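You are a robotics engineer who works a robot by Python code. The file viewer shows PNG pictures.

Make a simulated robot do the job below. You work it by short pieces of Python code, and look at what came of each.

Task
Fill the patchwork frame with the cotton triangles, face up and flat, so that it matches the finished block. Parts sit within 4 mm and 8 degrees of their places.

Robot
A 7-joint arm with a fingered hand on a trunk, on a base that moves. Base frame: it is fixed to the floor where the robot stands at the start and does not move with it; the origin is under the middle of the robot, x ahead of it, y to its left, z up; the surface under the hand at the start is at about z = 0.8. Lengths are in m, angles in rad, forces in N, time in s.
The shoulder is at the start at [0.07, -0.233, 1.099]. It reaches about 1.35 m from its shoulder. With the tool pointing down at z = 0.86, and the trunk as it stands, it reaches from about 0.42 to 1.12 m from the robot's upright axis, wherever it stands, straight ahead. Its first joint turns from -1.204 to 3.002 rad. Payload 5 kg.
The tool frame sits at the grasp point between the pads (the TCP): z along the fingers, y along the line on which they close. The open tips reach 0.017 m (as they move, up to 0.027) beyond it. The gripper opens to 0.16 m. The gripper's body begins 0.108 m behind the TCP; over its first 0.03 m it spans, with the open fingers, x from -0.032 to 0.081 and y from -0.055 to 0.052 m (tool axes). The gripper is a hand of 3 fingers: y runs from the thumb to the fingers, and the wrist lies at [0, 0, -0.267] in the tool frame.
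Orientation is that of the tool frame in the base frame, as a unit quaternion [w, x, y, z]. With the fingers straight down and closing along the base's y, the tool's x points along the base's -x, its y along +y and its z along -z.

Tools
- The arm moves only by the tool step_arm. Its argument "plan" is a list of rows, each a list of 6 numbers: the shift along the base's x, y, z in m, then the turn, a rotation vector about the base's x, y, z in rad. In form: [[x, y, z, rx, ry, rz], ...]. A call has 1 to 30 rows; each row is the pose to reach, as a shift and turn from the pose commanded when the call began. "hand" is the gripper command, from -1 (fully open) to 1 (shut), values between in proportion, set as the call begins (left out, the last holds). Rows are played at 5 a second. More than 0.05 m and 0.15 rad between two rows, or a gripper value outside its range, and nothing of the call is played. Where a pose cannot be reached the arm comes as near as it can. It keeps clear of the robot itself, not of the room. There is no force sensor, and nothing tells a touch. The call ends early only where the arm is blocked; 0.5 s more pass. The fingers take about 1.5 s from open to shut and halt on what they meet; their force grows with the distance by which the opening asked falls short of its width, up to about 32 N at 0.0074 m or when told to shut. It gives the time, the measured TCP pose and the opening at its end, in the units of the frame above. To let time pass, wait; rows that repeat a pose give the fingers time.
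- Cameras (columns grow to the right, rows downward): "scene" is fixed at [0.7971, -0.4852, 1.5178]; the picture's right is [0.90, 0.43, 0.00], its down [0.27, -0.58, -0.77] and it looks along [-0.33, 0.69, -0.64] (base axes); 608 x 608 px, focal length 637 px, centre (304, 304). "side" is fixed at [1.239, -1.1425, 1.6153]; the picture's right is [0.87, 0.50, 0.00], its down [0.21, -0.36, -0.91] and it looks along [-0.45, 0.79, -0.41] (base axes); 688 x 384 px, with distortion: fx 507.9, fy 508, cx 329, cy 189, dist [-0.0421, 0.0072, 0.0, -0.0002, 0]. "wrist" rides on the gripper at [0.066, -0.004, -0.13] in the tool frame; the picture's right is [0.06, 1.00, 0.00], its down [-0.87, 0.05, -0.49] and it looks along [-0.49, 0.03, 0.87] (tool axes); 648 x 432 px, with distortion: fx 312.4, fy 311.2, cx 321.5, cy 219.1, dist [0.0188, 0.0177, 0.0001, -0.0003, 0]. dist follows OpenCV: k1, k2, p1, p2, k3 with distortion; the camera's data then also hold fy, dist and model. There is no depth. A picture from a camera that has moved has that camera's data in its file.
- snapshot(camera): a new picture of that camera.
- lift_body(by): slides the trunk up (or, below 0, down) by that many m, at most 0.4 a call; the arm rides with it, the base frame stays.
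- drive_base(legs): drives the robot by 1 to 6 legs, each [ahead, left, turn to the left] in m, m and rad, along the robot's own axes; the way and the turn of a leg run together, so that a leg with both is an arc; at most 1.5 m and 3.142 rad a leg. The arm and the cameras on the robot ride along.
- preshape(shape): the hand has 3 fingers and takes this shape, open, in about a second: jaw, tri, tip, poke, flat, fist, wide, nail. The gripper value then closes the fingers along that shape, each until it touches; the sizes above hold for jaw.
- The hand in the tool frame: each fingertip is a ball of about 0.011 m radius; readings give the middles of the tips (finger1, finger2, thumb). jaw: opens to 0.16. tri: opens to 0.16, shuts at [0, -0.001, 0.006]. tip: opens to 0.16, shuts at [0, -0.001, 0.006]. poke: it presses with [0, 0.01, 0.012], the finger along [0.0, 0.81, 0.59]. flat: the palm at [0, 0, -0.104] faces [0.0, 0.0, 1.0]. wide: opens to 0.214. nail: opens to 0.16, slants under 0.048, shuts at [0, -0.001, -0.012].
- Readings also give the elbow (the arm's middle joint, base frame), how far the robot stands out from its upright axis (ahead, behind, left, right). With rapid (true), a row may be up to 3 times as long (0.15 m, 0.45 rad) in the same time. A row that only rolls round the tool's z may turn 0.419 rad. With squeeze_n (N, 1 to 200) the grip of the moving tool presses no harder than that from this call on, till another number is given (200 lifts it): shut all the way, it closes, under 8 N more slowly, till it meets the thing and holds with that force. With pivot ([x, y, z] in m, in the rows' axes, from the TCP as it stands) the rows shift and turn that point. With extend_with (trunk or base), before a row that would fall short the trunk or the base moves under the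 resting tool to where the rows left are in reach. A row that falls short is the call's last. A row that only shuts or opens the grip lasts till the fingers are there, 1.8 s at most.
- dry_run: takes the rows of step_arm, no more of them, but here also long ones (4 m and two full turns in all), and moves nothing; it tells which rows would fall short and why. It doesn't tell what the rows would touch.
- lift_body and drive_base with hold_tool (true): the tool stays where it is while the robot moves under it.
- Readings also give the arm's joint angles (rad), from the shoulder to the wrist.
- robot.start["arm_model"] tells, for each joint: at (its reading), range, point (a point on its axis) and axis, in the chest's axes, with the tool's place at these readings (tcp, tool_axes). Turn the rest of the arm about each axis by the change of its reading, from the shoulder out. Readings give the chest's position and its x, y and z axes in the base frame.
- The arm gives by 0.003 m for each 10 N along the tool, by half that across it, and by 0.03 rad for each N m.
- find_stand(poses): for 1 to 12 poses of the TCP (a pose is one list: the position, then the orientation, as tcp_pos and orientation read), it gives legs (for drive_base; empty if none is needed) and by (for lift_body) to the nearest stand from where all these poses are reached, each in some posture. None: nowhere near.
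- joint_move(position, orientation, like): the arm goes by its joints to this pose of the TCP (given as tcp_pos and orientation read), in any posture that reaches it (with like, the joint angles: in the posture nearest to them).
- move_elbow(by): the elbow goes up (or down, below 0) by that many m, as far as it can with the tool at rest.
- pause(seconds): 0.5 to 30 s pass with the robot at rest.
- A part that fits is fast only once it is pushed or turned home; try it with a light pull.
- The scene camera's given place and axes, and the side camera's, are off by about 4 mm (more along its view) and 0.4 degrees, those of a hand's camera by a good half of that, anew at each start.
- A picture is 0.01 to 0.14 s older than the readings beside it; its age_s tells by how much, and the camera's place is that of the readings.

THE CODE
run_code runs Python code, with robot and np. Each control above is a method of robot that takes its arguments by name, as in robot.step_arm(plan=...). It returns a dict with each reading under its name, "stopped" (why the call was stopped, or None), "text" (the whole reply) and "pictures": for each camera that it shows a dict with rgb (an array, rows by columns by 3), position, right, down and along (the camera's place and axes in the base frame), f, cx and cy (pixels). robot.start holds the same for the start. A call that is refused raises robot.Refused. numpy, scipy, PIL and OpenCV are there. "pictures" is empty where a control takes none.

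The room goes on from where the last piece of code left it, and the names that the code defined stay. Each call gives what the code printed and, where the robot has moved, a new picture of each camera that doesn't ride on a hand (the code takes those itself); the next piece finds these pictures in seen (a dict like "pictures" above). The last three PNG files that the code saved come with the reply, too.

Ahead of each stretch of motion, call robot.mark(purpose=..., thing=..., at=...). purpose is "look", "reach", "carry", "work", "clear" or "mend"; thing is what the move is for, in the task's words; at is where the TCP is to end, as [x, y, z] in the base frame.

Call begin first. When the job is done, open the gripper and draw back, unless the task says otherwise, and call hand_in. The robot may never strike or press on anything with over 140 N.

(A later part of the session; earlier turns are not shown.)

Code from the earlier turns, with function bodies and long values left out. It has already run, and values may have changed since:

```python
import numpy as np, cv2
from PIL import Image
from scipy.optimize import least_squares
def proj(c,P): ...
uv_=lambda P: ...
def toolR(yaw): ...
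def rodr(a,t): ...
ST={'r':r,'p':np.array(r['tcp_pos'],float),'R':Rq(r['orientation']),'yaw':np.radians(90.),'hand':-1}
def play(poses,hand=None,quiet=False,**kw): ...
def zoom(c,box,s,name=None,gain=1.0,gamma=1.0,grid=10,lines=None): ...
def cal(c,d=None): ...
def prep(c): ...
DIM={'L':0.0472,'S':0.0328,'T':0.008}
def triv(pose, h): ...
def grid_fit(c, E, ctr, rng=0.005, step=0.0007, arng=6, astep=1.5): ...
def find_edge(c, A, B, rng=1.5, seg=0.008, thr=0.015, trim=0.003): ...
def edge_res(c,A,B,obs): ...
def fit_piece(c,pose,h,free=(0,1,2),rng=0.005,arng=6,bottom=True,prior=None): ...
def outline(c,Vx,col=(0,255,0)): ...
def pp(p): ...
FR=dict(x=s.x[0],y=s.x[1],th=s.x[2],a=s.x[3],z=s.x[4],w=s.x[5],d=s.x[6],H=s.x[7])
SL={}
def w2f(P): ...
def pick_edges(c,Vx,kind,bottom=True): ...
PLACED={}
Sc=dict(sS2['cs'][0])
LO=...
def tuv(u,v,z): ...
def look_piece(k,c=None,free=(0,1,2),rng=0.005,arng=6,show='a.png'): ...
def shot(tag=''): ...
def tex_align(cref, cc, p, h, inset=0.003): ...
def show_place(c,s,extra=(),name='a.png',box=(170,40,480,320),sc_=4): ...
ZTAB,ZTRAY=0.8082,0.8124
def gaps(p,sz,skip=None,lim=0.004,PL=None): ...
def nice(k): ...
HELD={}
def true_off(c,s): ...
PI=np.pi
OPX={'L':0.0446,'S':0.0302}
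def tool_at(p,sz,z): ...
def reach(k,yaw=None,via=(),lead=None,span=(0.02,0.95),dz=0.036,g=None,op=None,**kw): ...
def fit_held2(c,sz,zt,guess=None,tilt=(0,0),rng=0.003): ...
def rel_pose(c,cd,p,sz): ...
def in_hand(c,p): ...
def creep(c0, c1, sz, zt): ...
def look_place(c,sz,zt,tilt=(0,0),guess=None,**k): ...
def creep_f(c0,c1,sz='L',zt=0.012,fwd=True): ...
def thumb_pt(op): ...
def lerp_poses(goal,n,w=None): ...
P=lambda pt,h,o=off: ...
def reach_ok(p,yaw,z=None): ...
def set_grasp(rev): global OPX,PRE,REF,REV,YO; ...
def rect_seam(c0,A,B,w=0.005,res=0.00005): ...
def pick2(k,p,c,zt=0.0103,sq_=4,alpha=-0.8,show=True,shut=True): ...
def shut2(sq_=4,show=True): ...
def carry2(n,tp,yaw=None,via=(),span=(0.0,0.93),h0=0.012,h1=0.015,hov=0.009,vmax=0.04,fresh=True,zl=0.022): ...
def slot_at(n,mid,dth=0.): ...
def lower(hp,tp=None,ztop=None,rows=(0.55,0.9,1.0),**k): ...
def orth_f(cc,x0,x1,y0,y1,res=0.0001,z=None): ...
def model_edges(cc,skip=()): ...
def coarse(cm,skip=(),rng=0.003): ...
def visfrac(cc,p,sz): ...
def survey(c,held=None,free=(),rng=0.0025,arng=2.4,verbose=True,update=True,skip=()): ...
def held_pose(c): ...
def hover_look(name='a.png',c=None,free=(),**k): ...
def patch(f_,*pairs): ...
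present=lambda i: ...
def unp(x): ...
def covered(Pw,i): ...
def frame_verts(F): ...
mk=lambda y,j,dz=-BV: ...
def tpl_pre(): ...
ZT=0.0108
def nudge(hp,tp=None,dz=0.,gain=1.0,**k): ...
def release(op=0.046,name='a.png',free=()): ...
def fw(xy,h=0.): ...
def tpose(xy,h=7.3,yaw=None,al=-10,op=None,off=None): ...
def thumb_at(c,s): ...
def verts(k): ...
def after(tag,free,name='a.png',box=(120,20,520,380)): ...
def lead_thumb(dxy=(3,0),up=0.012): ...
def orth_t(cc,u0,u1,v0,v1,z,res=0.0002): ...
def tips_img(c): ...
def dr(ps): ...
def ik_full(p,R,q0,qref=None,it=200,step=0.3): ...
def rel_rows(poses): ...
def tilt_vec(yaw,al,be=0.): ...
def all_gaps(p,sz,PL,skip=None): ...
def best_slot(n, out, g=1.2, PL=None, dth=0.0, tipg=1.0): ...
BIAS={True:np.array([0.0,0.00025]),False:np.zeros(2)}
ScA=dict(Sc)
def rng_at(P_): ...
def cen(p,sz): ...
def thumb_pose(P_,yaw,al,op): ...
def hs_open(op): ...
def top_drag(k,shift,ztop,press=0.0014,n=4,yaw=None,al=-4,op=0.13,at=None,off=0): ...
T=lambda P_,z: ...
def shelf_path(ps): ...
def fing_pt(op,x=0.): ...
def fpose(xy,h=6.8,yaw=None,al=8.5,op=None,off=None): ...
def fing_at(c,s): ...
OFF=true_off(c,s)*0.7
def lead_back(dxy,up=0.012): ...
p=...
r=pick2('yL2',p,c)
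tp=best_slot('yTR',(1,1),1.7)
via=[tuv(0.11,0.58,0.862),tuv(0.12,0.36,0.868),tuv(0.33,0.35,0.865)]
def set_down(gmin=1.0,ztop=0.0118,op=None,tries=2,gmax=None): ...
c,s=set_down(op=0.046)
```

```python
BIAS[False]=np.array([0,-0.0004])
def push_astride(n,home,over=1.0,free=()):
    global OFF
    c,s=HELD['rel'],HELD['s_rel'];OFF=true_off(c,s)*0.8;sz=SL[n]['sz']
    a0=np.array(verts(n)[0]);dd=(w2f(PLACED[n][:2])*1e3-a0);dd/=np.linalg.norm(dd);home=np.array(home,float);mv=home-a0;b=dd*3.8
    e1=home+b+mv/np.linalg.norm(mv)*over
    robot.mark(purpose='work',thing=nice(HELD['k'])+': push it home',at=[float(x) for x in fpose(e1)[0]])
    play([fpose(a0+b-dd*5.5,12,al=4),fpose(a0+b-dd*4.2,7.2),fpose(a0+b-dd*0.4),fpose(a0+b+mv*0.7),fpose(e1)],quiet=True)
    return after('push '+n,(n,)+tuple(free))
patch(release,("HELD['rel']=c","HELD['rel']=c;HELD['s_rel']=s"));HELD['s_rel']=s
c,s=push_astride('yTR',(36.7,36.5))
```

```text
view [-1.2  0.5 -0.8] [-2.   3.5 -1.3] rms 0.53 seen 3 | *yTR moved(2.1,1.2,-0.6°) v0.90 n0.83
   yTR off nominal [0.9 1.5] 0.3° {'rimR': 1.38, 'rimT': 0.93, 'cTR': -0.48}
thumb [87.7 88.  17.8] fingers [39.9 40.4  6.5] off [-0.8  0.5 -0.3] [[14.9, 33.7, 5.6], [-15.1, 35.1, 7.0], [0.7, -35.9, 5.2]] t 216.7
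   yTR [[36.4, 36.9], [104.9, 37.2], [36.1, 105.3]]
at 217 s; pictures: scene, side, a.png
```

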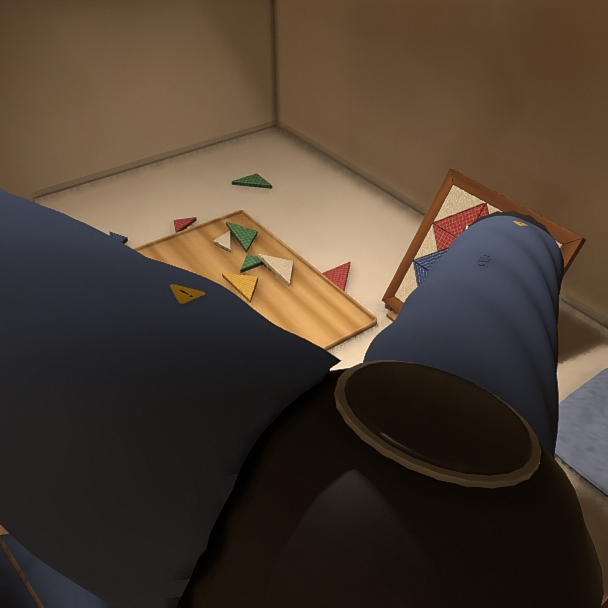

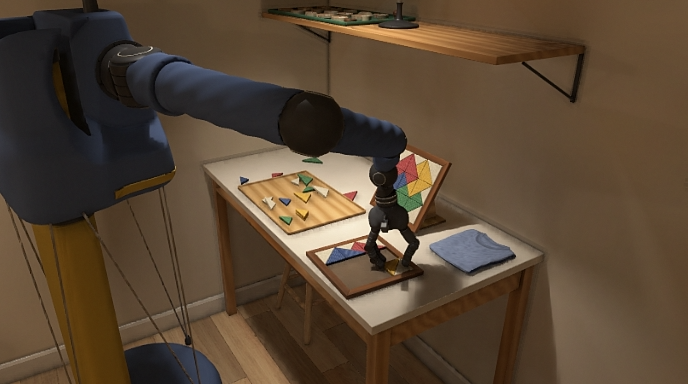

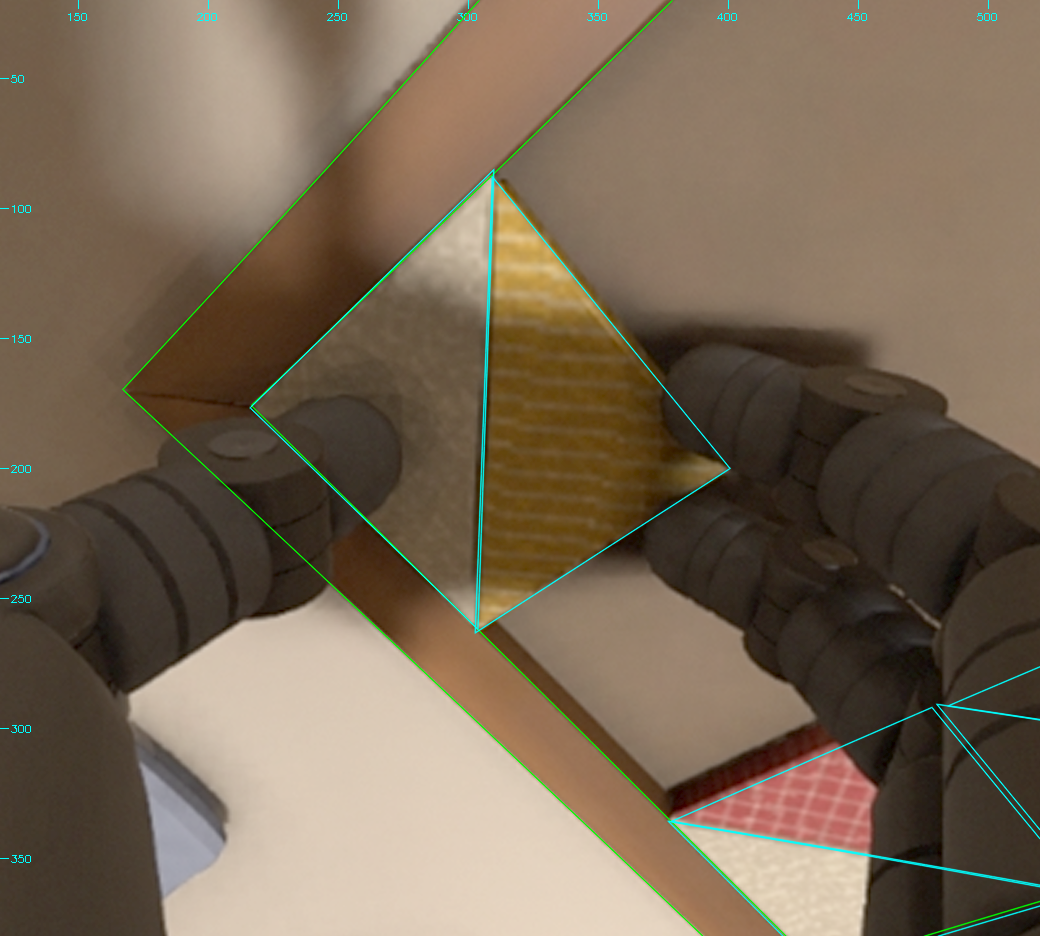

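```python
set_grasp(False)
ok=reach('cS2',lead=lead_back((-2,-2)),h0=0.03,h1=0.015,dz=0.04)
if ok:
    p,c=look_piece('cS2',rng=0.006,arng=9,show=None)
    zoom(c,(120,20,520,340),3,'a.png',gamma=0.7,grid=50,lines=[outline(c,triv(p,DIM['S'])[0])])
```

```text
yaw 193 -> 205
rows 19 block/wall clear [0.142, 0.411] z [0.835 0.844 0.851 0.865 0.857 0.852] zmax 0.865 shelf 0.068
t 221.5 tcp [0.211, 0.2001, 0.8515] err mm [ 0.1 -2.9 -0.9] mrad [ 1. -3.  2.] open 0.0252 q [ 1.58  0.51 -1.96  2.21 -1.26 -0.22  0.92] elb [0.47 0.39 1.35] 
shelf 0.066
cS2 [0.2216 0.2070 -155.2 deg z 0.8124 tilt 0.0 0.0] -> [0.2249 0.2063 -157.6 deg z 0.8124 tilt 0.0 0.0] [3, 3, 4] 0.21 [0.03, 0.02, 0.04]
at 222 s; pictures: scene, side, a.png
```

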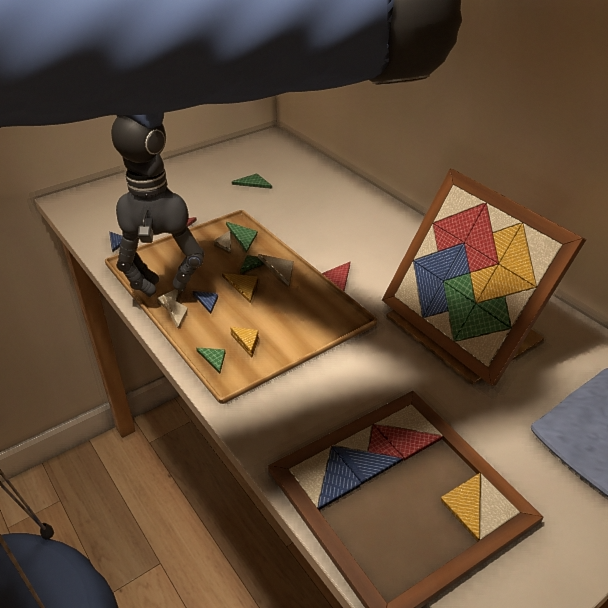

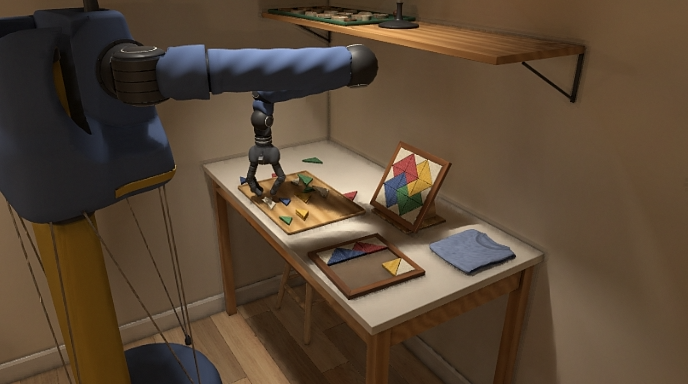

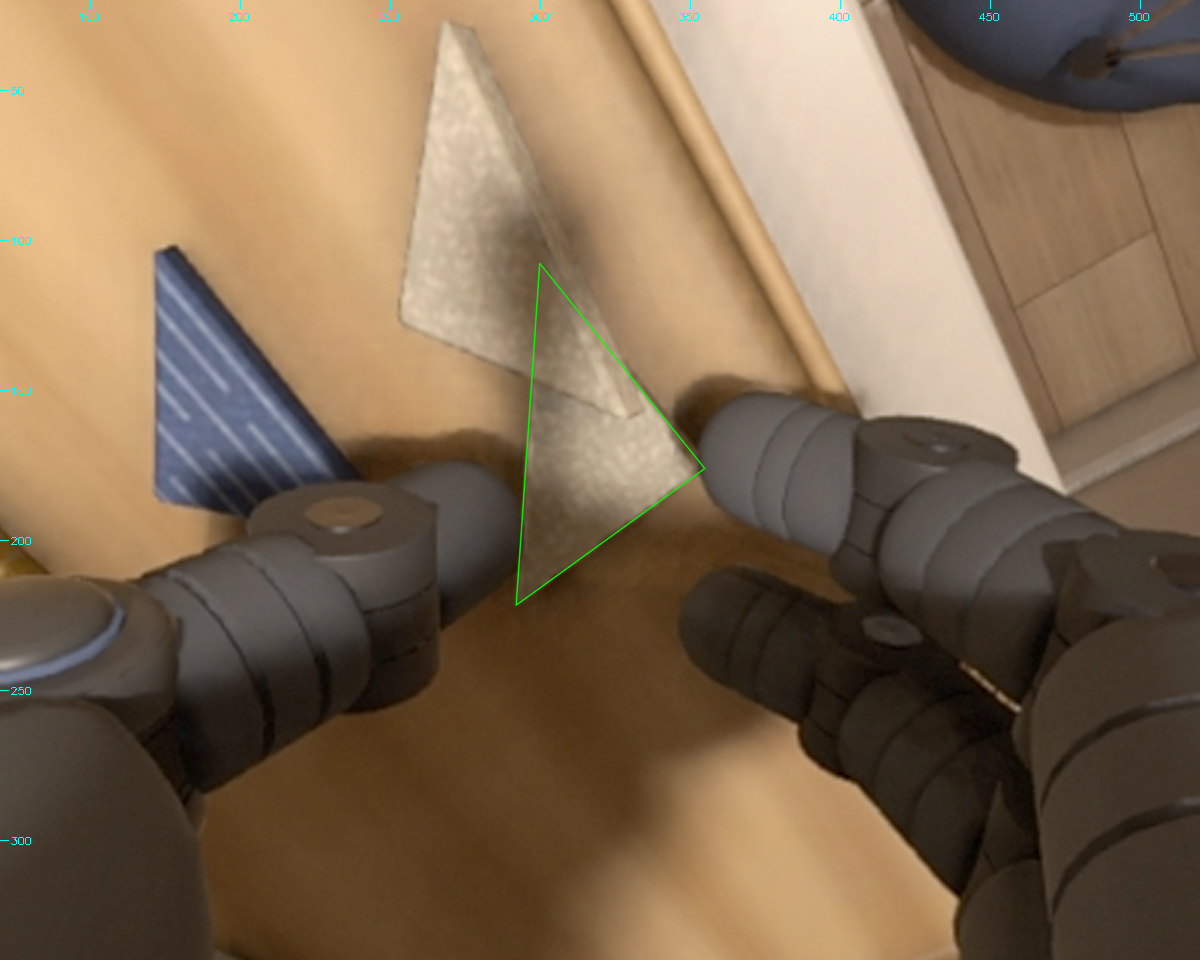

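```python
cpre=c;pS2=p.copy()
Sc['rgb']=seen['scene']['rgb'];Sc.pop('G',None);ScB=dict(Sc)
def fit_frame_scene(cs,F0,rng=0.009):
    cs=prep(cs);Vf=frame_verts(F0);E=[(Vf[a],Vf[b],w) for a,b,w in pick_edges(cs,Vf,'F') if a>=8];ctr=np.array([F0['x'],F0['y'],F0['z']])
    _,dx,a=grid_fit(cs,E,ctr,rng,0.001,3,0.75);x=np.array([F0['x']+dx[0],F0['y']+dx[1],F0['th']+a])
    mk=lambda x:frame_verts(dict(F0,x=x[0],y=x[1],th=x[2]))
    for rg in (1.5,1.0):
        Vf=mk(x);EE=[(a,b,w,find_edge(cs,Vf[a],Vf[b],rg)) for a,b,w in pick_edges(cs,Vf,'F') if a>=8]
        f=lambda x:np.concatenate([w*edge_res(cs,*mk(x)[[a,b]],o) for a,b,w,o in EE])
        x=least_squares(f,x,x_scale=[1e-3,1e-3,1e-2],loss='soft_l1',f_scale=0.3).x
    return x,np.sqrt(np.mean(f(x)**2))
for nm in ('S0','S1'):
    So=dict(Sc);So['rgb']=globals()[nm]['rgb'];So.pop('G',None);xo,ro=fit_frame_scene(So,FR);print(nm,np.round(xo,4),ro)
xn,rn=fit_frame_scene(ScB,FR);print(np.round(xn,4),rn,'shift mm/deg',np.round((xn-xo)[:2]*1e3,1),np.degrees(xn[2]-xo[2]),[FR[k] for k in ('x','y','th')])
XS0=xo-np.array([FR['x'],FR['y'],FR['th']])
# cS1 from its corners in the wrist picture
uvs=np.array([[253.5,127.],[330.,159.],[268.,25.]]);cc=cal(cpre)
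def f(x):
    Vx,nz=triv(x,DIM['S']);bt=Vx-nz*0.0083
    return np.r_[(proj(cc,Vx)-uvs).ravel(),(bt[2,2]-0.8041)/0.0005,(proj(cc,bt[1])-[334.5,157])*0.7,(proj(cc,bt[2])-[278,27])*0.7]
x=least_squares(f,np.r_[LO['cS1'][:4],-0.1,0.15]).x;print(pp(x),np.round(f(x),1));Vx,nz=triv(x,DIM['S']);print(np.round([uv_(v_) for v_ in Vx],4),np.round([uv_(v_) for v_ in Vx-nz*0.0083],4),np.round([uv_(v_) for v_ in triv(pS2,DIM['S'])[0]],4))
LO['cS1']=x
Image.fromarray(np.hstack([orth_t(cal(cpre),0.06,0.19,0.22,0.33,0.8124,0.0002),orth_t(ScA,0.06,0.19,0.22,0.33,0.8124,0.0002)])).save('a.png')
```

```text
S0 [ 0.6985  0.0004 -0.5646] 0.18345077613047484
S1 [ 0.6985  0.0003 -0.5648] 0.19867355557072278
[ 0.7039  0.0013 -0.5658] 0.2258047643950274 shift mm/deg [5.4 1. ] -0.05404321410929631 [0.69913421187153, -0.00019392478335267477, -0.5683390064915641]
[0.2401 0.1687 60.7 deg z 0.8199 tilt -20.6 16.0] [-0.4 -0.7  0.3  2.1 -0.7 -0.7 -0.9  1.6  0.2 -0.5 -0.5]
[[0.1335 0.2935 0.808 ]
 [0.1002 0.2657 0.8287]
 [0.1654 0.2576 0.8111]] [[0.1311 0.2907 0.8005]
 [0.0978 0.263  0.8212]
 [0.163  0.2549 0.8037]] [[0.0801 0.2615 0.8124]
 [0.1279 0.2661 0.8124]
 [0.0755 0.3094 0.8124]]
at 222 s; pictures: a.png
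```

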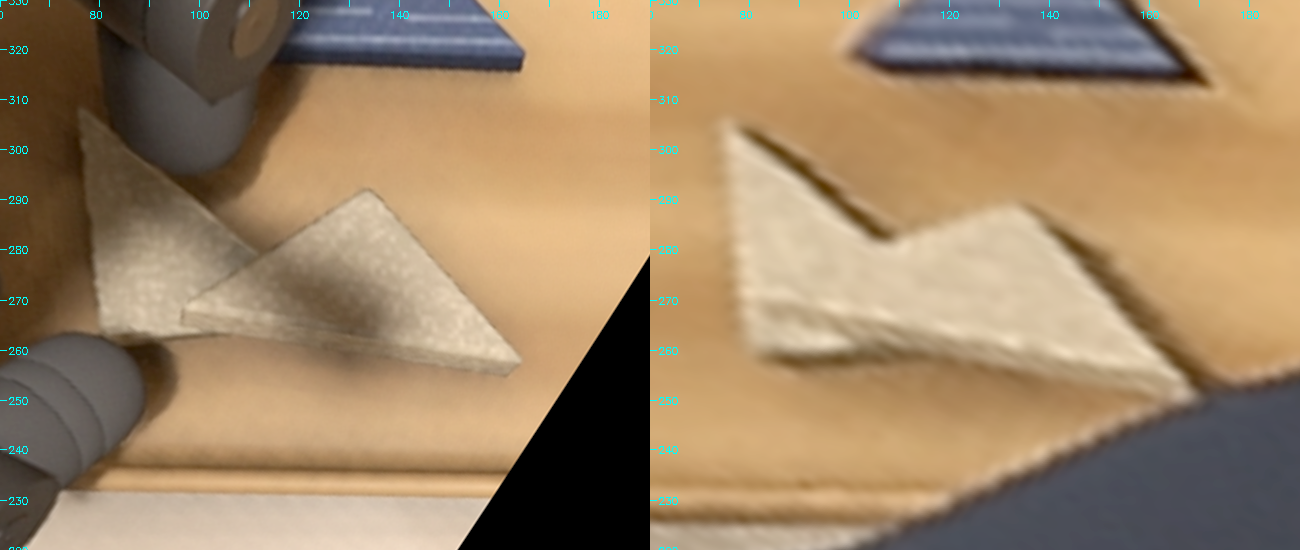

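```python
def move_frame(dx,dy,dth=0.):
    ctr=np.array([FR['x'],FR['y']]);Rz=rodr([0,0,1.],dth)[:2,:2]
    for k in PLACED: PLACED[k][:2]=ctr+Rz@(PLACED[k][:2]-ctr)+[dx,dy];PLACED[k][2]+=dth
    FR['x']+=dx;FR['y']+=dy;FR['th']+=dth
move_frame(*(xn-xo))
patch(reach,("play(ps,hand=hand_for(op or PRE[k[1]]))","op=op or PRE[k[1]]\n    if lead and op<ST['r']['opening']: play(ps[:len(lead)],quiet=True);ps=ps[len(lead):]\n    play(ps,hand=hand_for(op),squeeze_n=10)"))
LO['cS2']=pS2
yw=pS2[2]+2*PI if pS2[2]<0 else pS2[2];R=toolR(yw)@rodr([1.,0,0],np.radians(-0.8));f1=np.array([0.0158,0.026/2+0.0107,0.0062]);off=0.7*(cpre['tcp']-cpre['cmd'])*[1,1,0]
T=lambda u_,v_,z_:(tuv(u_,v_,z_)-R@f1-off,R,yw)
ps=[T(0.083,0.2615,0.838),T(0.083,0.262,0.8315),T(0.088,0.263,0.8305),T(0.099,0.265,0.8305),T(0.111,0.267,0.8305),T(0.1205,0.2688,0.8305),T(0.123,0.2692,0.8305)]
print(np.round(np.array(rel_rows(ps))[:,:3]*1e3,1),np.round(ps[-1][0],4))
robot.mark(purpose='work',thing='small cream triangle: push it off the one beneath',at=[float(x) for x in ps[-1][0]])
r=play(ps);c=shot('pushed cS1')
zoom(c,(120,20,520,340),3,'a.png',gamma=0.7,grid=50,lines=[outline(c,triv(pS2,DIM['S'])[0])])
```

```text
[[  2.1  12.8  -8.5]
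 [  2.4  13.3 -15. ]
 [  7.2  11.8 -16. ]
 [ 17.9   8.4 -16. ]
 [ 29.4   4.5 -16. ]
 [ 38.7   1.7 -16. ]
 [ 41.    0.8 -16. ]] [0.252  0.2038 0.8364]
t 224.0 tcp [0.2523, 0.2037, 0.8364] err mm [ 0.3 -0.1  0. ] mrad [-4. -2. -3.] open 0.0252 q [ 1.58  0.6  -1.98  2.18 -1.23 -0.22  0.85] elb [0.52 0.37 1.34]
at 224 s; pictures: scene, side, a.png
```

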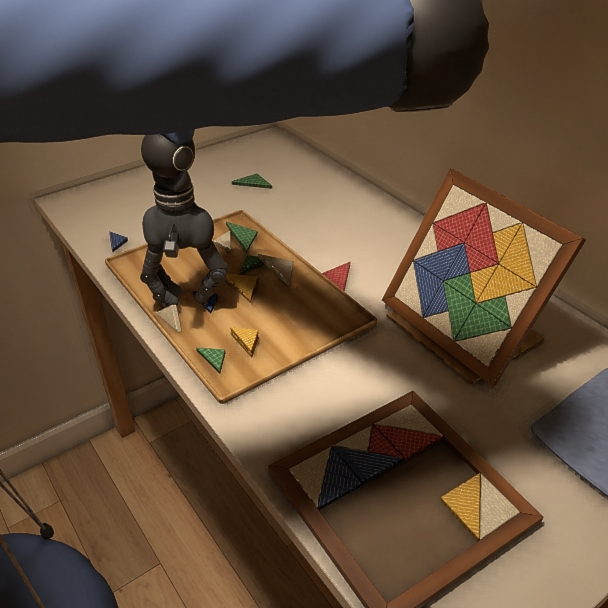

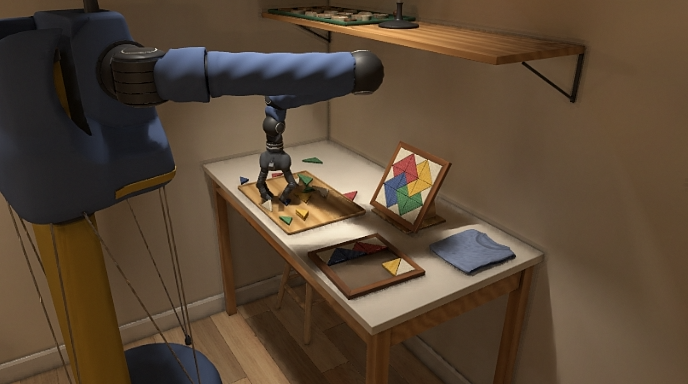

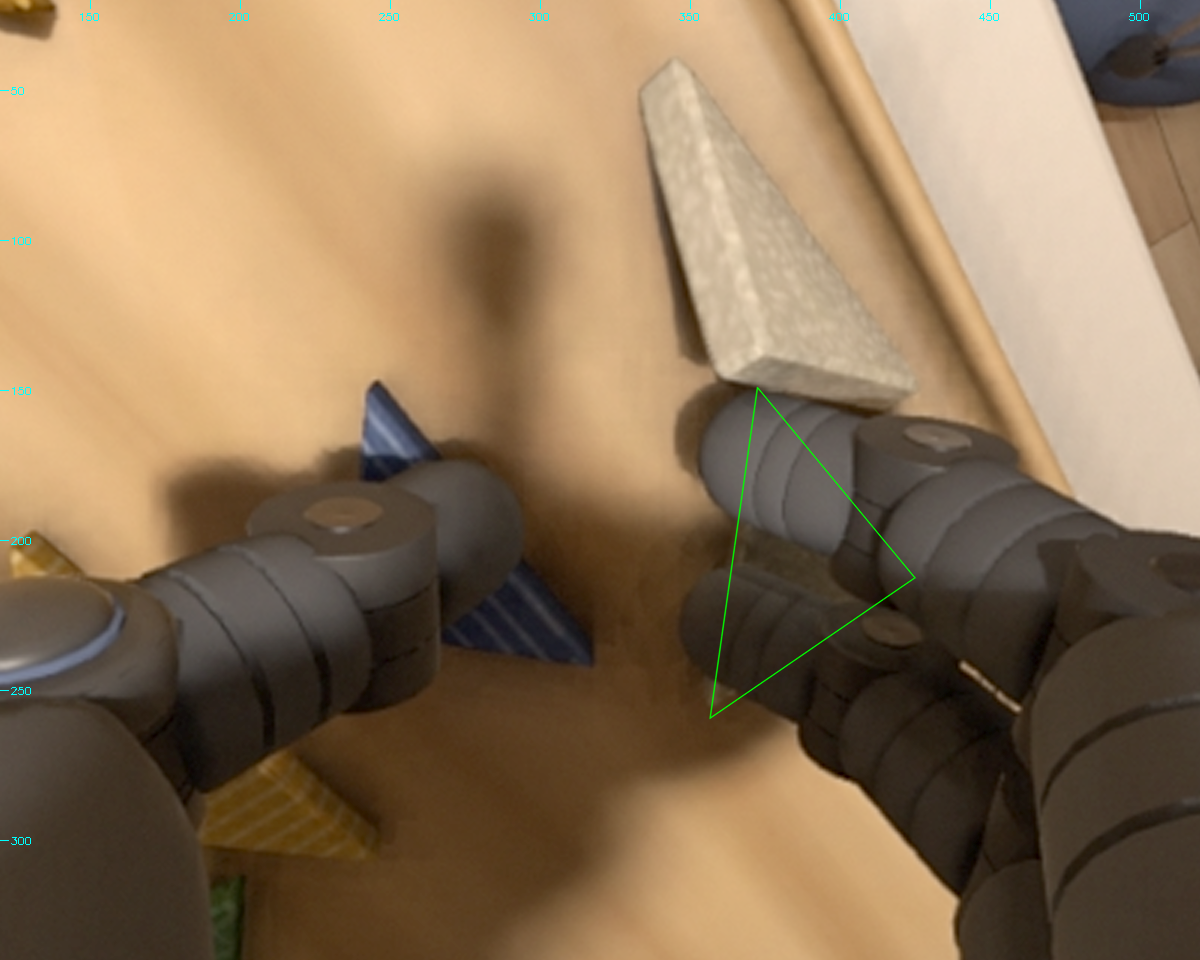

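```python
Sc['rgb']=seen['scene']['rgb'];Sc.pop('G',None)
zoom(c,(310,20,450,180),6,'a.png',gamma=0.8)
Image.fromarray(np.hstack([zoom(seen['scene'],(145,280,205,345),11,None,gamma=0.7),zoom(seen['side'],(250,180,290,221),17.45,None,gamma=0.7)[:715]])).save('b.png')
cc=cal(c);top=np.array([[375.,138.],[424.,148.],[346.,39.5]]);bot=np.array([[359.,146.],[414.,157.],[333.,50.]])
for nm,order in (('A',[0,1,2]),('B',[0,2,1])):
  best=None
  for a0 in (-1,-0.5,0.5,1):
    for b0 in (-0.6,0,0.6):
      for th in (1.0,2.5,4,5.5):
        def f(x):
            Vx,nz=triv(x,DIM['S']);return np.r_[(proj(cc,Vx)-top[order]).ravel(),(proj(cc,Vx-nz*0.009)-bot[order]).ravel()*0.7]
        s_=least_squares(f,np.r_[tuv(0.15,0.26,0)[:2],th,0.815,a0,b0],x_scale=[1e-3,1e-3,.03,1e-3,.03,.03])
        if best is None or s_.cost<best.cost: best=s_
  x=best.x;Vx,nz=triv(x,DIM['S']);print(nm,round(best.cost,1),pp(x),'normal uv',np.round(uv_(nz),2));print(np.round([uv_(v_)*1e3 for v_ in Vx],1).tolist(),np.round([uv_(v_)*1e3 for v_ in Vx-nz*0.009],1).tolist())
print('finger1',np.round(uv_(c['tcp']+c['Rt']@f1)*1e3,1))
```

```text
A 5.8 [0.2395 0.1518 71.1 deg z 0.8000 tilt 62.4 -4.4] normal uv [ 0.06 -0.88  0.46]
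[[137.8, 262.0, 830.1], [106.4, 243.4, 798.8], [174.1, 249.5, 801.2]] [[137.2, 269.9, 826.0], [105.8, 251.3, 794.6], [173.5, 257.5, 797.0]]
B 20.0 [0.2477 0.1493 118.7 deg z 0.8157 tilt -39.1 -114.5] normal uv [-0.28 -0.9  -0.32]
[[126.5, 262.6, 794.3], [172.6, 249.2, 791.7], [124.5, 247.0, 839.7]] [[129.0, 270.7, 797.2], [175.2, 257.3, 794.6], [127.0, 255.1, 842.6]]
finger1 [122.5 270.4 829.6]
at 224 s; pictures: a.png, b.png
```

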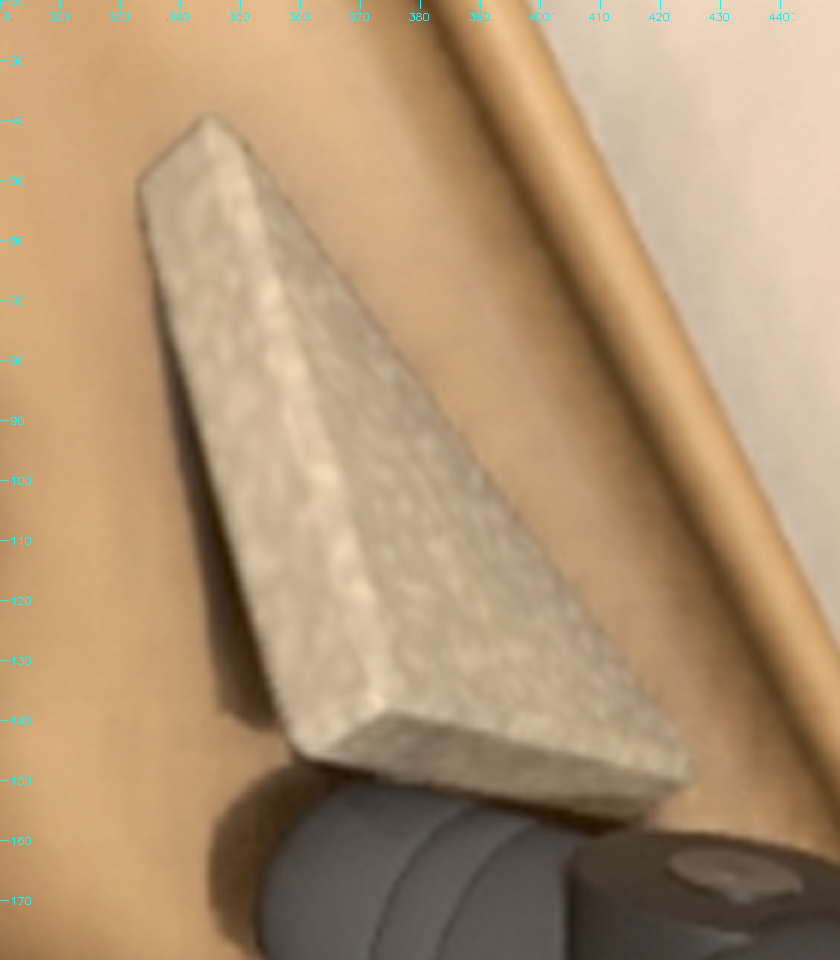

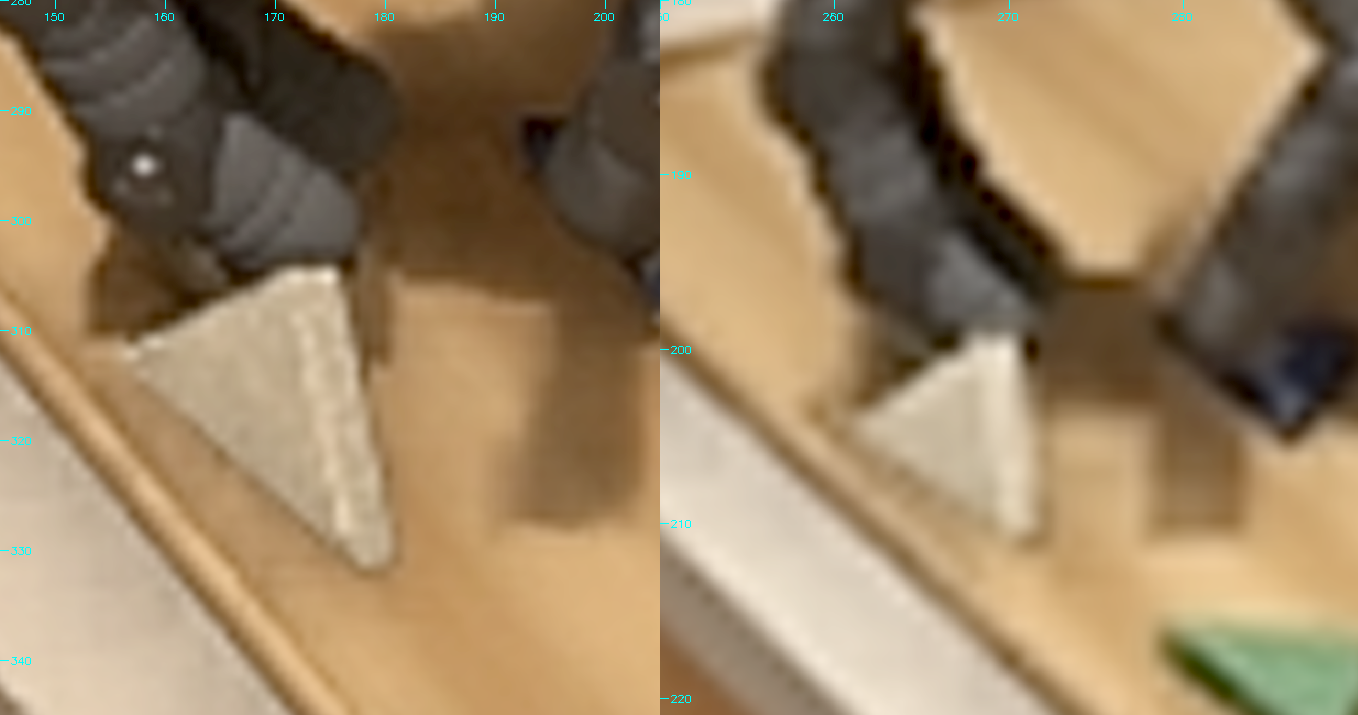

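```python
g=tool_at(pS2,'S',0.841)
robot.mark(purpose='mend',thing='small cream triangle: let it sink back face up',at=[float(x) for x in g])
ps=[T(0.1215,0.2715,0.8305),T(0.117,0.274,0.8305),T(0.110,0.275,0.8305),T(0.100,0.272,0.8315),T(0.090,0.262,0.834),(g,R,yw)]
print(np.round(np.array(rel_rows(ps))[:,:3]*1e3,1))
r=play(ps);c=shot('back cS1')
p,inf=fit_piece(c,pS2,DIM['S'],rng=0.008,arng=12);print(pp(pS2),pp(p),inf['n'],inf['rms'])
zoom(c,(170,10,470,290),3.5,'a.png',gamma=0.7,grid=50,lines=[outline(c,triv(p,DIM['S'])[0])])
```

```text
[[ -0.2   2.7   0. ]
 [ -3.    7.1   0. ]
 [ -8.8  11.2   0. ]
 [-19.   13.3   1. ]
 [-32.5   9.1   3.5]
 [-37.9  -1.1   4.6]]
t 225.6 tcp [0.2124, 0.2004, 0.8413] err mm [-1.7 -2.3  0.3] mrad [-1. -1. -3.] open 0.0252 q [ 1.57  0.52 -1.96  2.2  -1.24 -0.22  0.93] elb [0.48 0.39 1.34] 
[0.2249 0.2063 -157.6 deg z 0.8124 tilt 0.0 0.0] [0.2242 0.2031 -160.1 deg z 0.8124 tilt 0.0 0.0] [4, 6, 4] 0.34
at 226 s; pictures: scene, side, a.png
```

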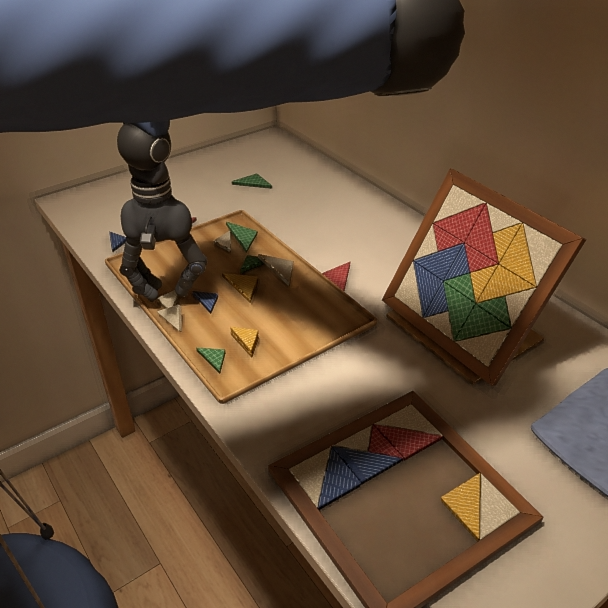

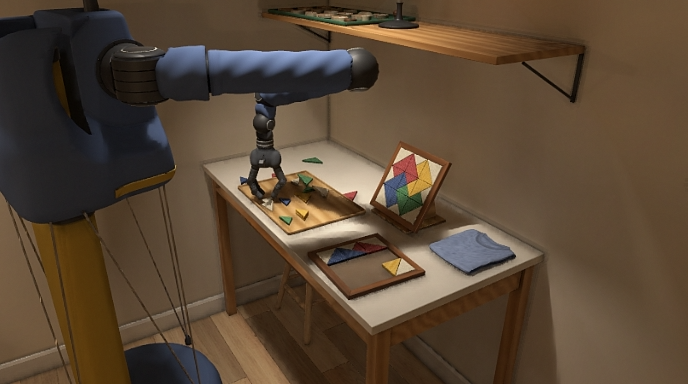

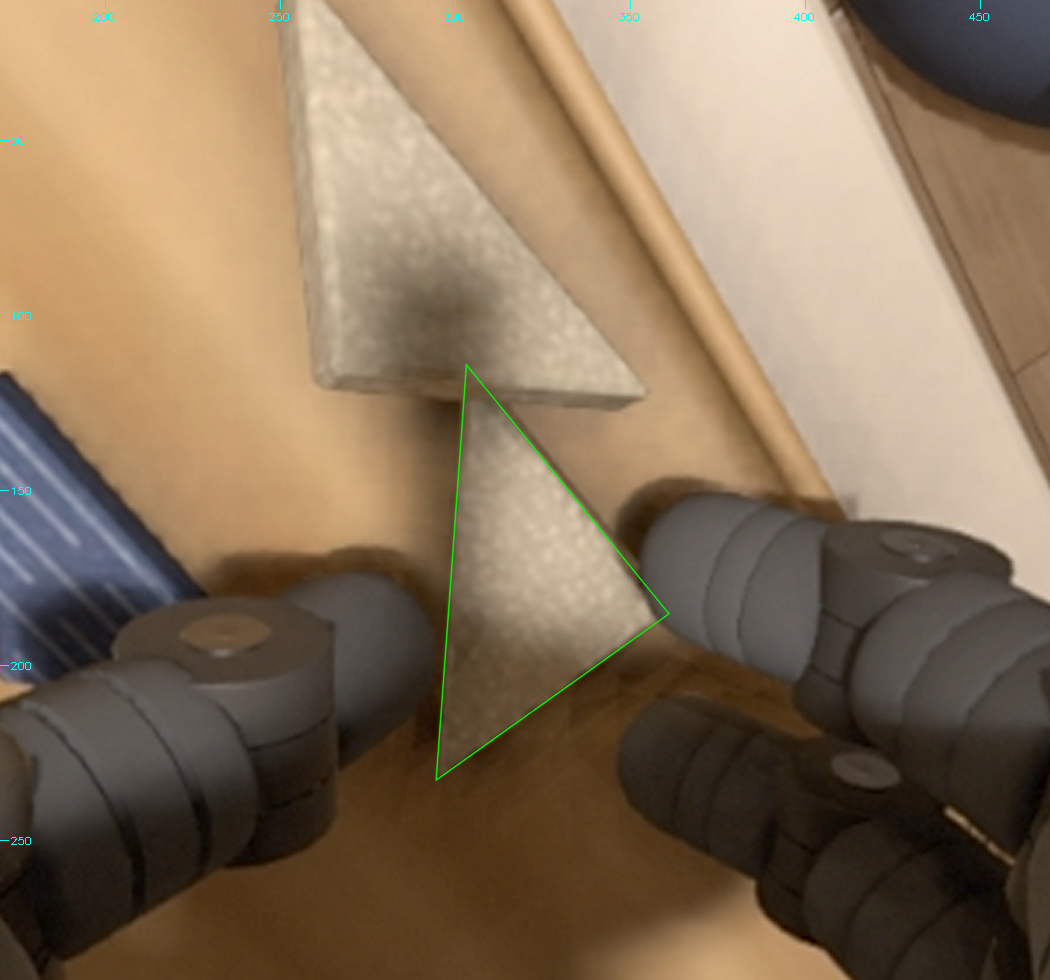

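```python
robot.mark(purpose='reach',thing='small cream triangle',at=[float(x) for x in tool_at(p,'S',ZTRAY+0.011)])
LO['cS2']=p
r=pick2('cS2',p,c)
if r: print(tips_img(HELD['shut']),np.round(in_hand(HELD['shut'],fit_held2(HELD['shut'],'S',0.0115)[0])*1e3,1))
```

```text
near: to go [ 0.1 -0.  -4.5] z bias -0.3 off [-1.6 -1.  -0.5]
down: in tool [-9.9 -7.8 31.2] give 30.44 op 0.022 [[15.2, 22.1, 6.7], [-14.2, 22.4, 6.4], [0.1, -23.1, 5.1]] cmd z over top 10.4
at 227 s; pictures: scene, side, a.png
```

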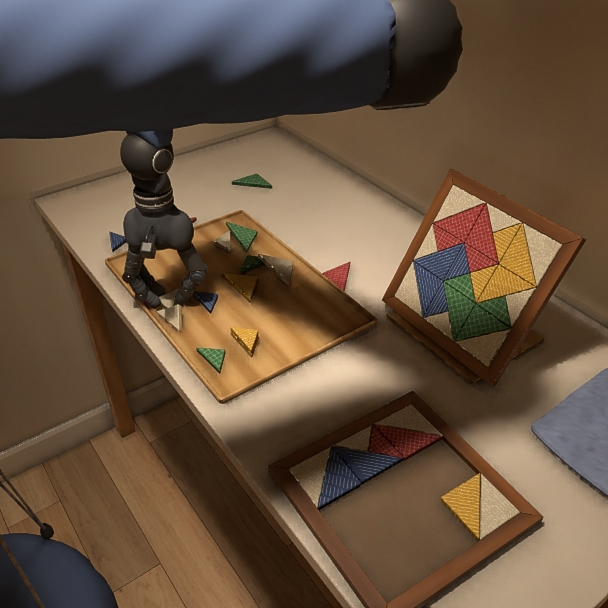

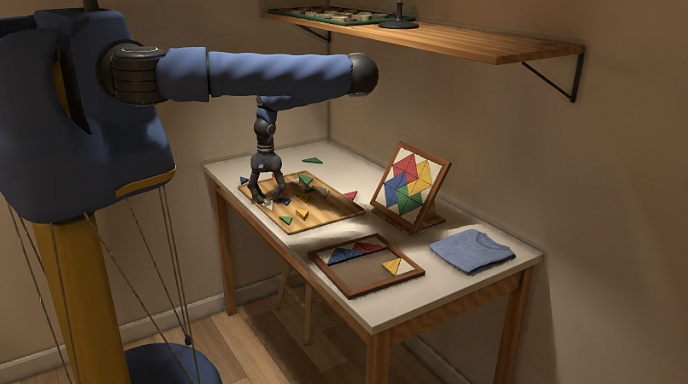

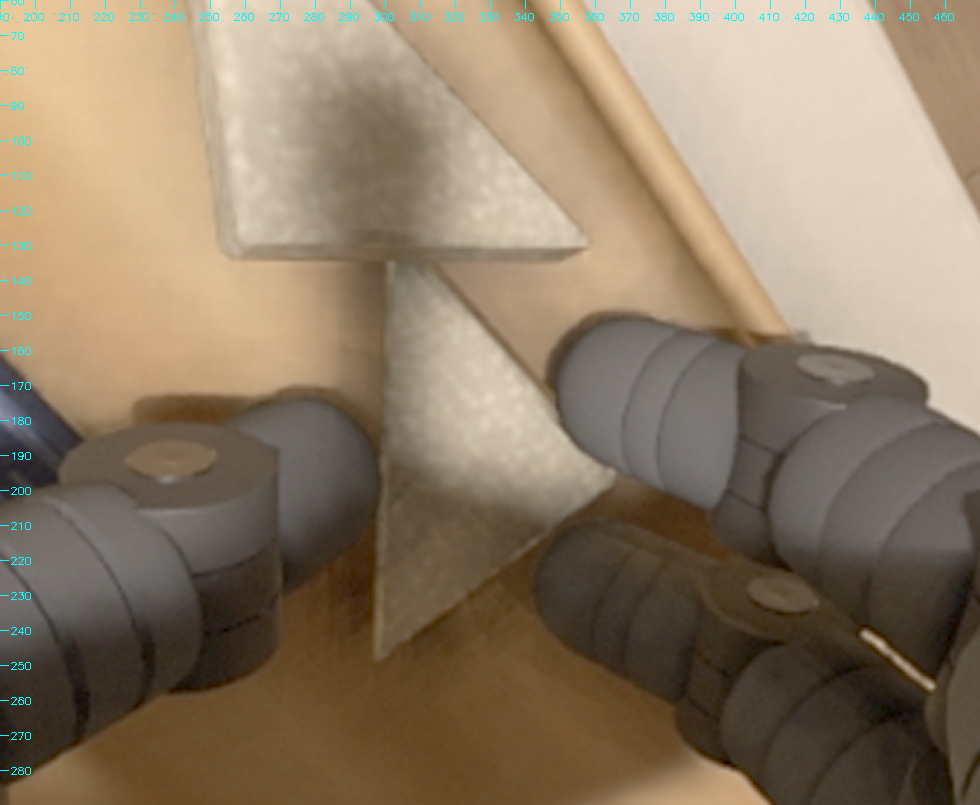

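```python
patch(tex_align,("def f(x): return samp(B,proj(b,(Q-ctr)@rodr([0,0,1.],x[3]).T+ctr-x[:3]))-va","def f(x): return np.r_[samp(B,proj(b,(Q-ctr)@rodr([0,0,1.],x[3]).T+ctr-x[:3]))-va,np.repeat(x/[.003,.003,.0012,.03]*0.012,25)]"),("(-.0012,0,.0012):\n        for dy in (-.0012,0,.0012)","(-.0021,-.0007,.0007,.0021):\n        for dy in (-.0021,-.0007,.0007,.0021)"),("6000","3000"))
cd=HELD['down'];pos,x=rel_pose(HELD['pre'],cd,p,'S');print(np.round(x*1e3,1),np.round(HELD['Rg'].T@(p[[0,1,3]]-pos)*1e3,1),np.round((cd['tcp']-cd['cmd'])*1e3,1),np.round((cd['tcp_r']-cd['cmd'])*1e3,1))
t=in_hand(cd,fit_held2(cd,'S',0.0115)[0]);print(np.round(t*1e3,1));HELD['bz']=0.
if abs(t[0]-0.0008)<0.002:
    r=shut2();print(tips_img(HELD['shut']),np.round(in_hand(HELD['shut'],fit_held2(HELD['shut'],'S',0.0115)[0])*1e3,1))
```

```text
[-0.4 -0.9 -0.5  1.8] [  1.4 -11.7  11.7] [-1.7  0.3  1.8] [ 0.1 -1.3  1.3]
[  1.3 -11.9  11.5 -11.6]
shut 0.0166 (want 0.0180) [[15.2, 17.5, 7.3], [-14.7, 19.0, 5.3], [0.0, -21.3, 5.3]] in tool [  1.2 -12.2  11.1] t 228.5
(array([ 19.3389,  19.7809, -21.0312]), np.float64(17.591076285269885)) [  1.1 -12.3  11.5  -3.1]
at 229 s; pictures: scene, side, a.png
```

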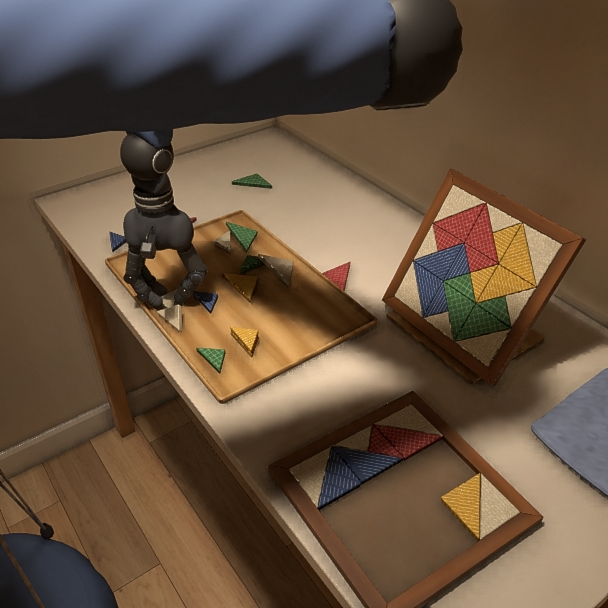

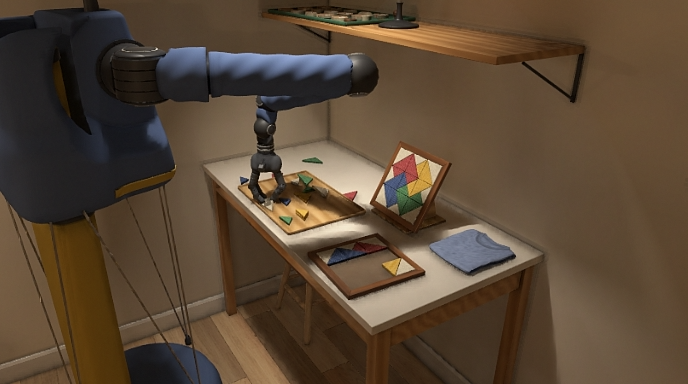

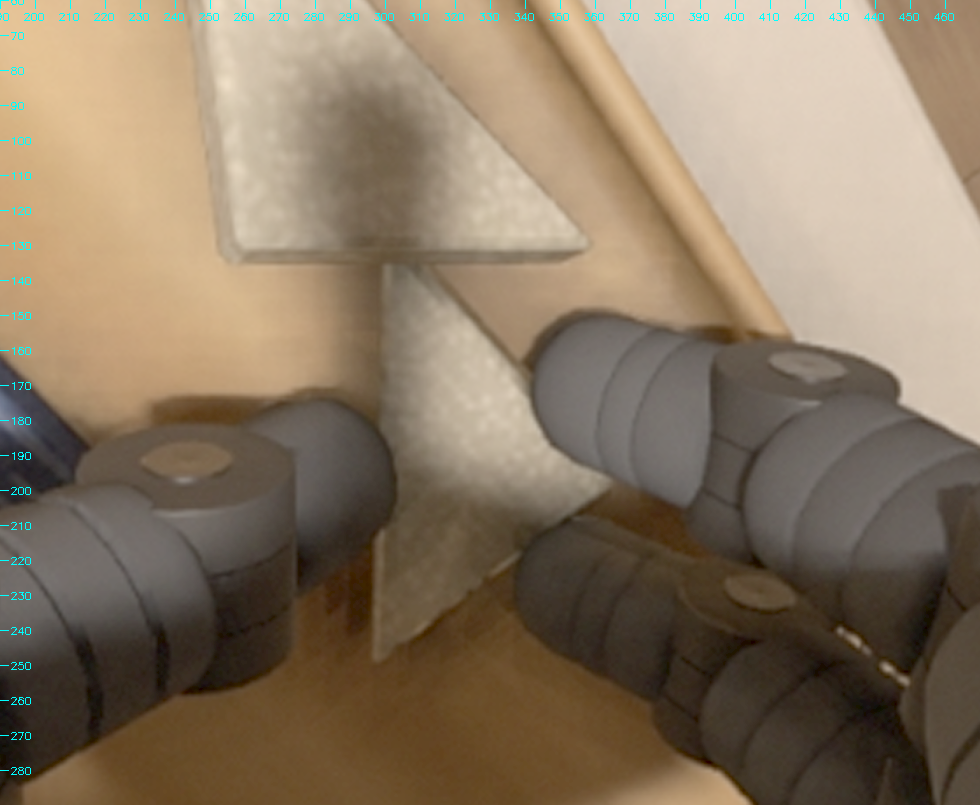

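```python
def draw_out(dvec,zs=(0.0012,0.002,0.0025,0.003)):
    p0=ST['p'].copy();robot.mark(purpose='carry',thing=nice(HELD['k'])+': draw it out from under the other piece',at=[float(x) for x in p0+dvec])
    r=play([(p0+dvec*f_+[0,0,z_],ST['R'],ST['yaw']) for f_,z_ in zip((0.03,0.35,0.8,1.0),zs)],quiet=True);c=shot('drawn');print(r['opening'],creep(HELD['shut'],c,HELD['sz'],ZT));return c
c=draw_out(-toolR(ST['yaw'])[:,0]*0.022)
zoom(c,(170,0,470,280),3,'a.png',gamma=0.7,grid=50)
```

```text
0.0162 (array([ 0.44,  0.43, -0.82]), -0.11)
at 230 s; pictures: scene, side, a.png
```

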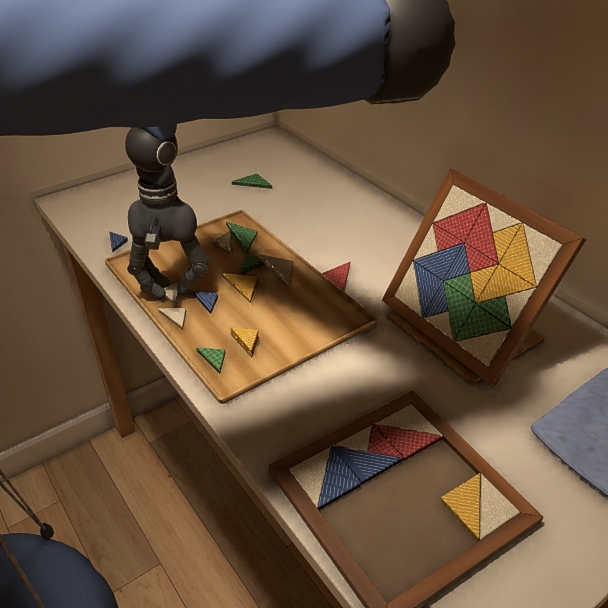

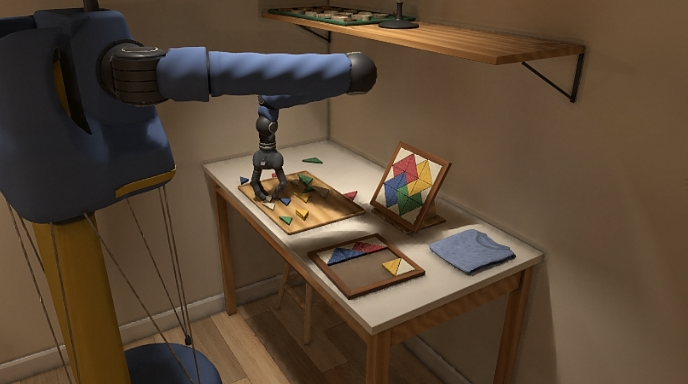

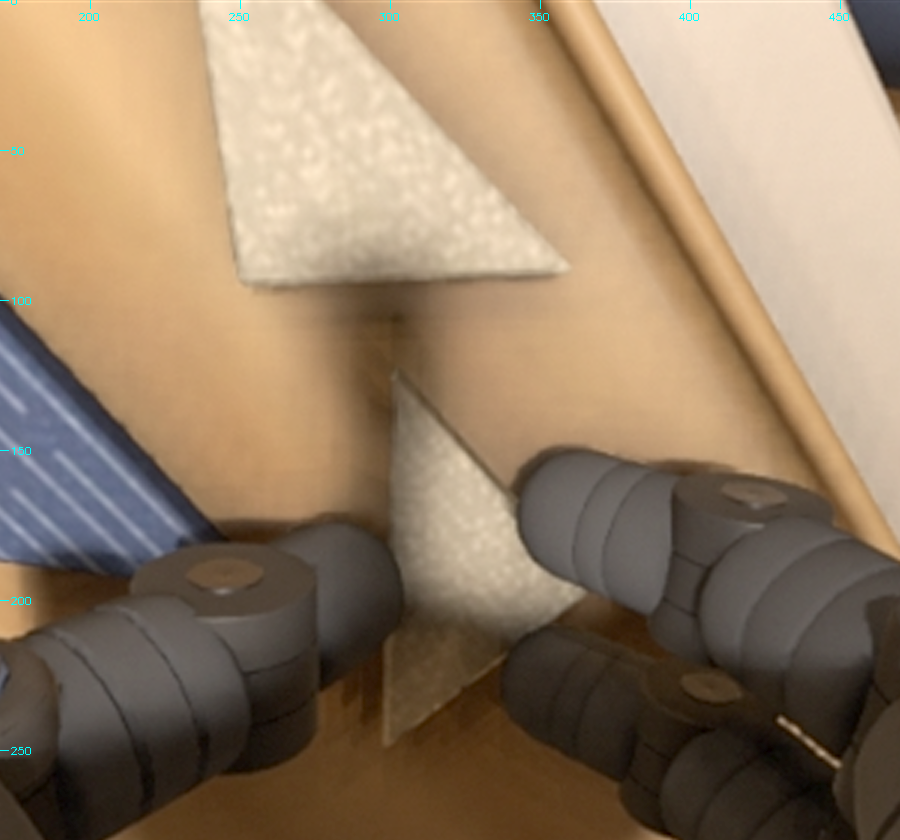

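```python
p0=np.r_[tuv(0.139,0.256,0)[:2],np.radians(72),ZTRAY,0,0];p_,inf=fit_piece(c,p0,DIM['S'],rng=0.009,arng=12);LO['cS1']=p_;print(pp(p_),inf['n'],inf['rms'],np.round(uv_(p_[[0,1,3]]),3))
HELD['shut']=c;HELD['op']=c['opening']
patch(carry2,("for z in (0.0008,0.002,0.006,0.014,zl)","for z in ((0.0008,0.002,0.006,0.014,zl) if not drawn else (0.003,0.011,zl))"),("zl=0.022):","zl=0.022,drawn=False):"))
tp=slot_at('cT',(-0.1,FR['a']*1e3-1.7));print(gaps(tp,'S'));HELD['zt']=ZT
if carry2('cT',tp,hov=0.008,h0=0.03,h1=0.02,drawn=True):
    c,s,hp=hover_look()
```

```text
[0.2431 0.1588 70.6 deg z 0.8124 tilt 0.0 0.0] [5, 5, 1] 0.35 [0.14  0.254 0.812]
{'rimT': 1.7, 'rTL': 3.57, 'yTR': 3.31}
lift opening 0.0162 creep (array([-0.01, -0.01, -0.01]), -0.23)
yaw 200 -> 237
rows 18 block/wall clear [0.111, 0.345] z [0.854 0.859 0.862 0.864 0.85  0.845] zmax 0.866 shelf 0.069
t 234.8 tcp [0.7526, 0.078, 0.8455] err mm [-0.7 -0.8  0.7] mrad [ 2.  2. -3.] open 0.0158 q [ 1.71  1.37 -2.07  1.82 -1.22 -0.06 -0.88] elb [0.83 0.08 1.36] 
view [ 0.8 -1.6 -1.3] [-2.3 -0.7  1.1] rms 1.01 seen 4 | yTR moved(-0.2,-1.1,-0.2°) v0.91 n0.76
held ncc 0.59 in tool [  1.1 -11.8] edge-tex [1.8 0.4] gaps {'rimT': 3.26, 'rTL': 3.12, 'yTR': 3.62} | off target (frame x,y) [-0.37 -1.57] -0.01° top over rim 20.7 cmd z 0.8448
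at 235 s; pictures: scene, side, a.png
```

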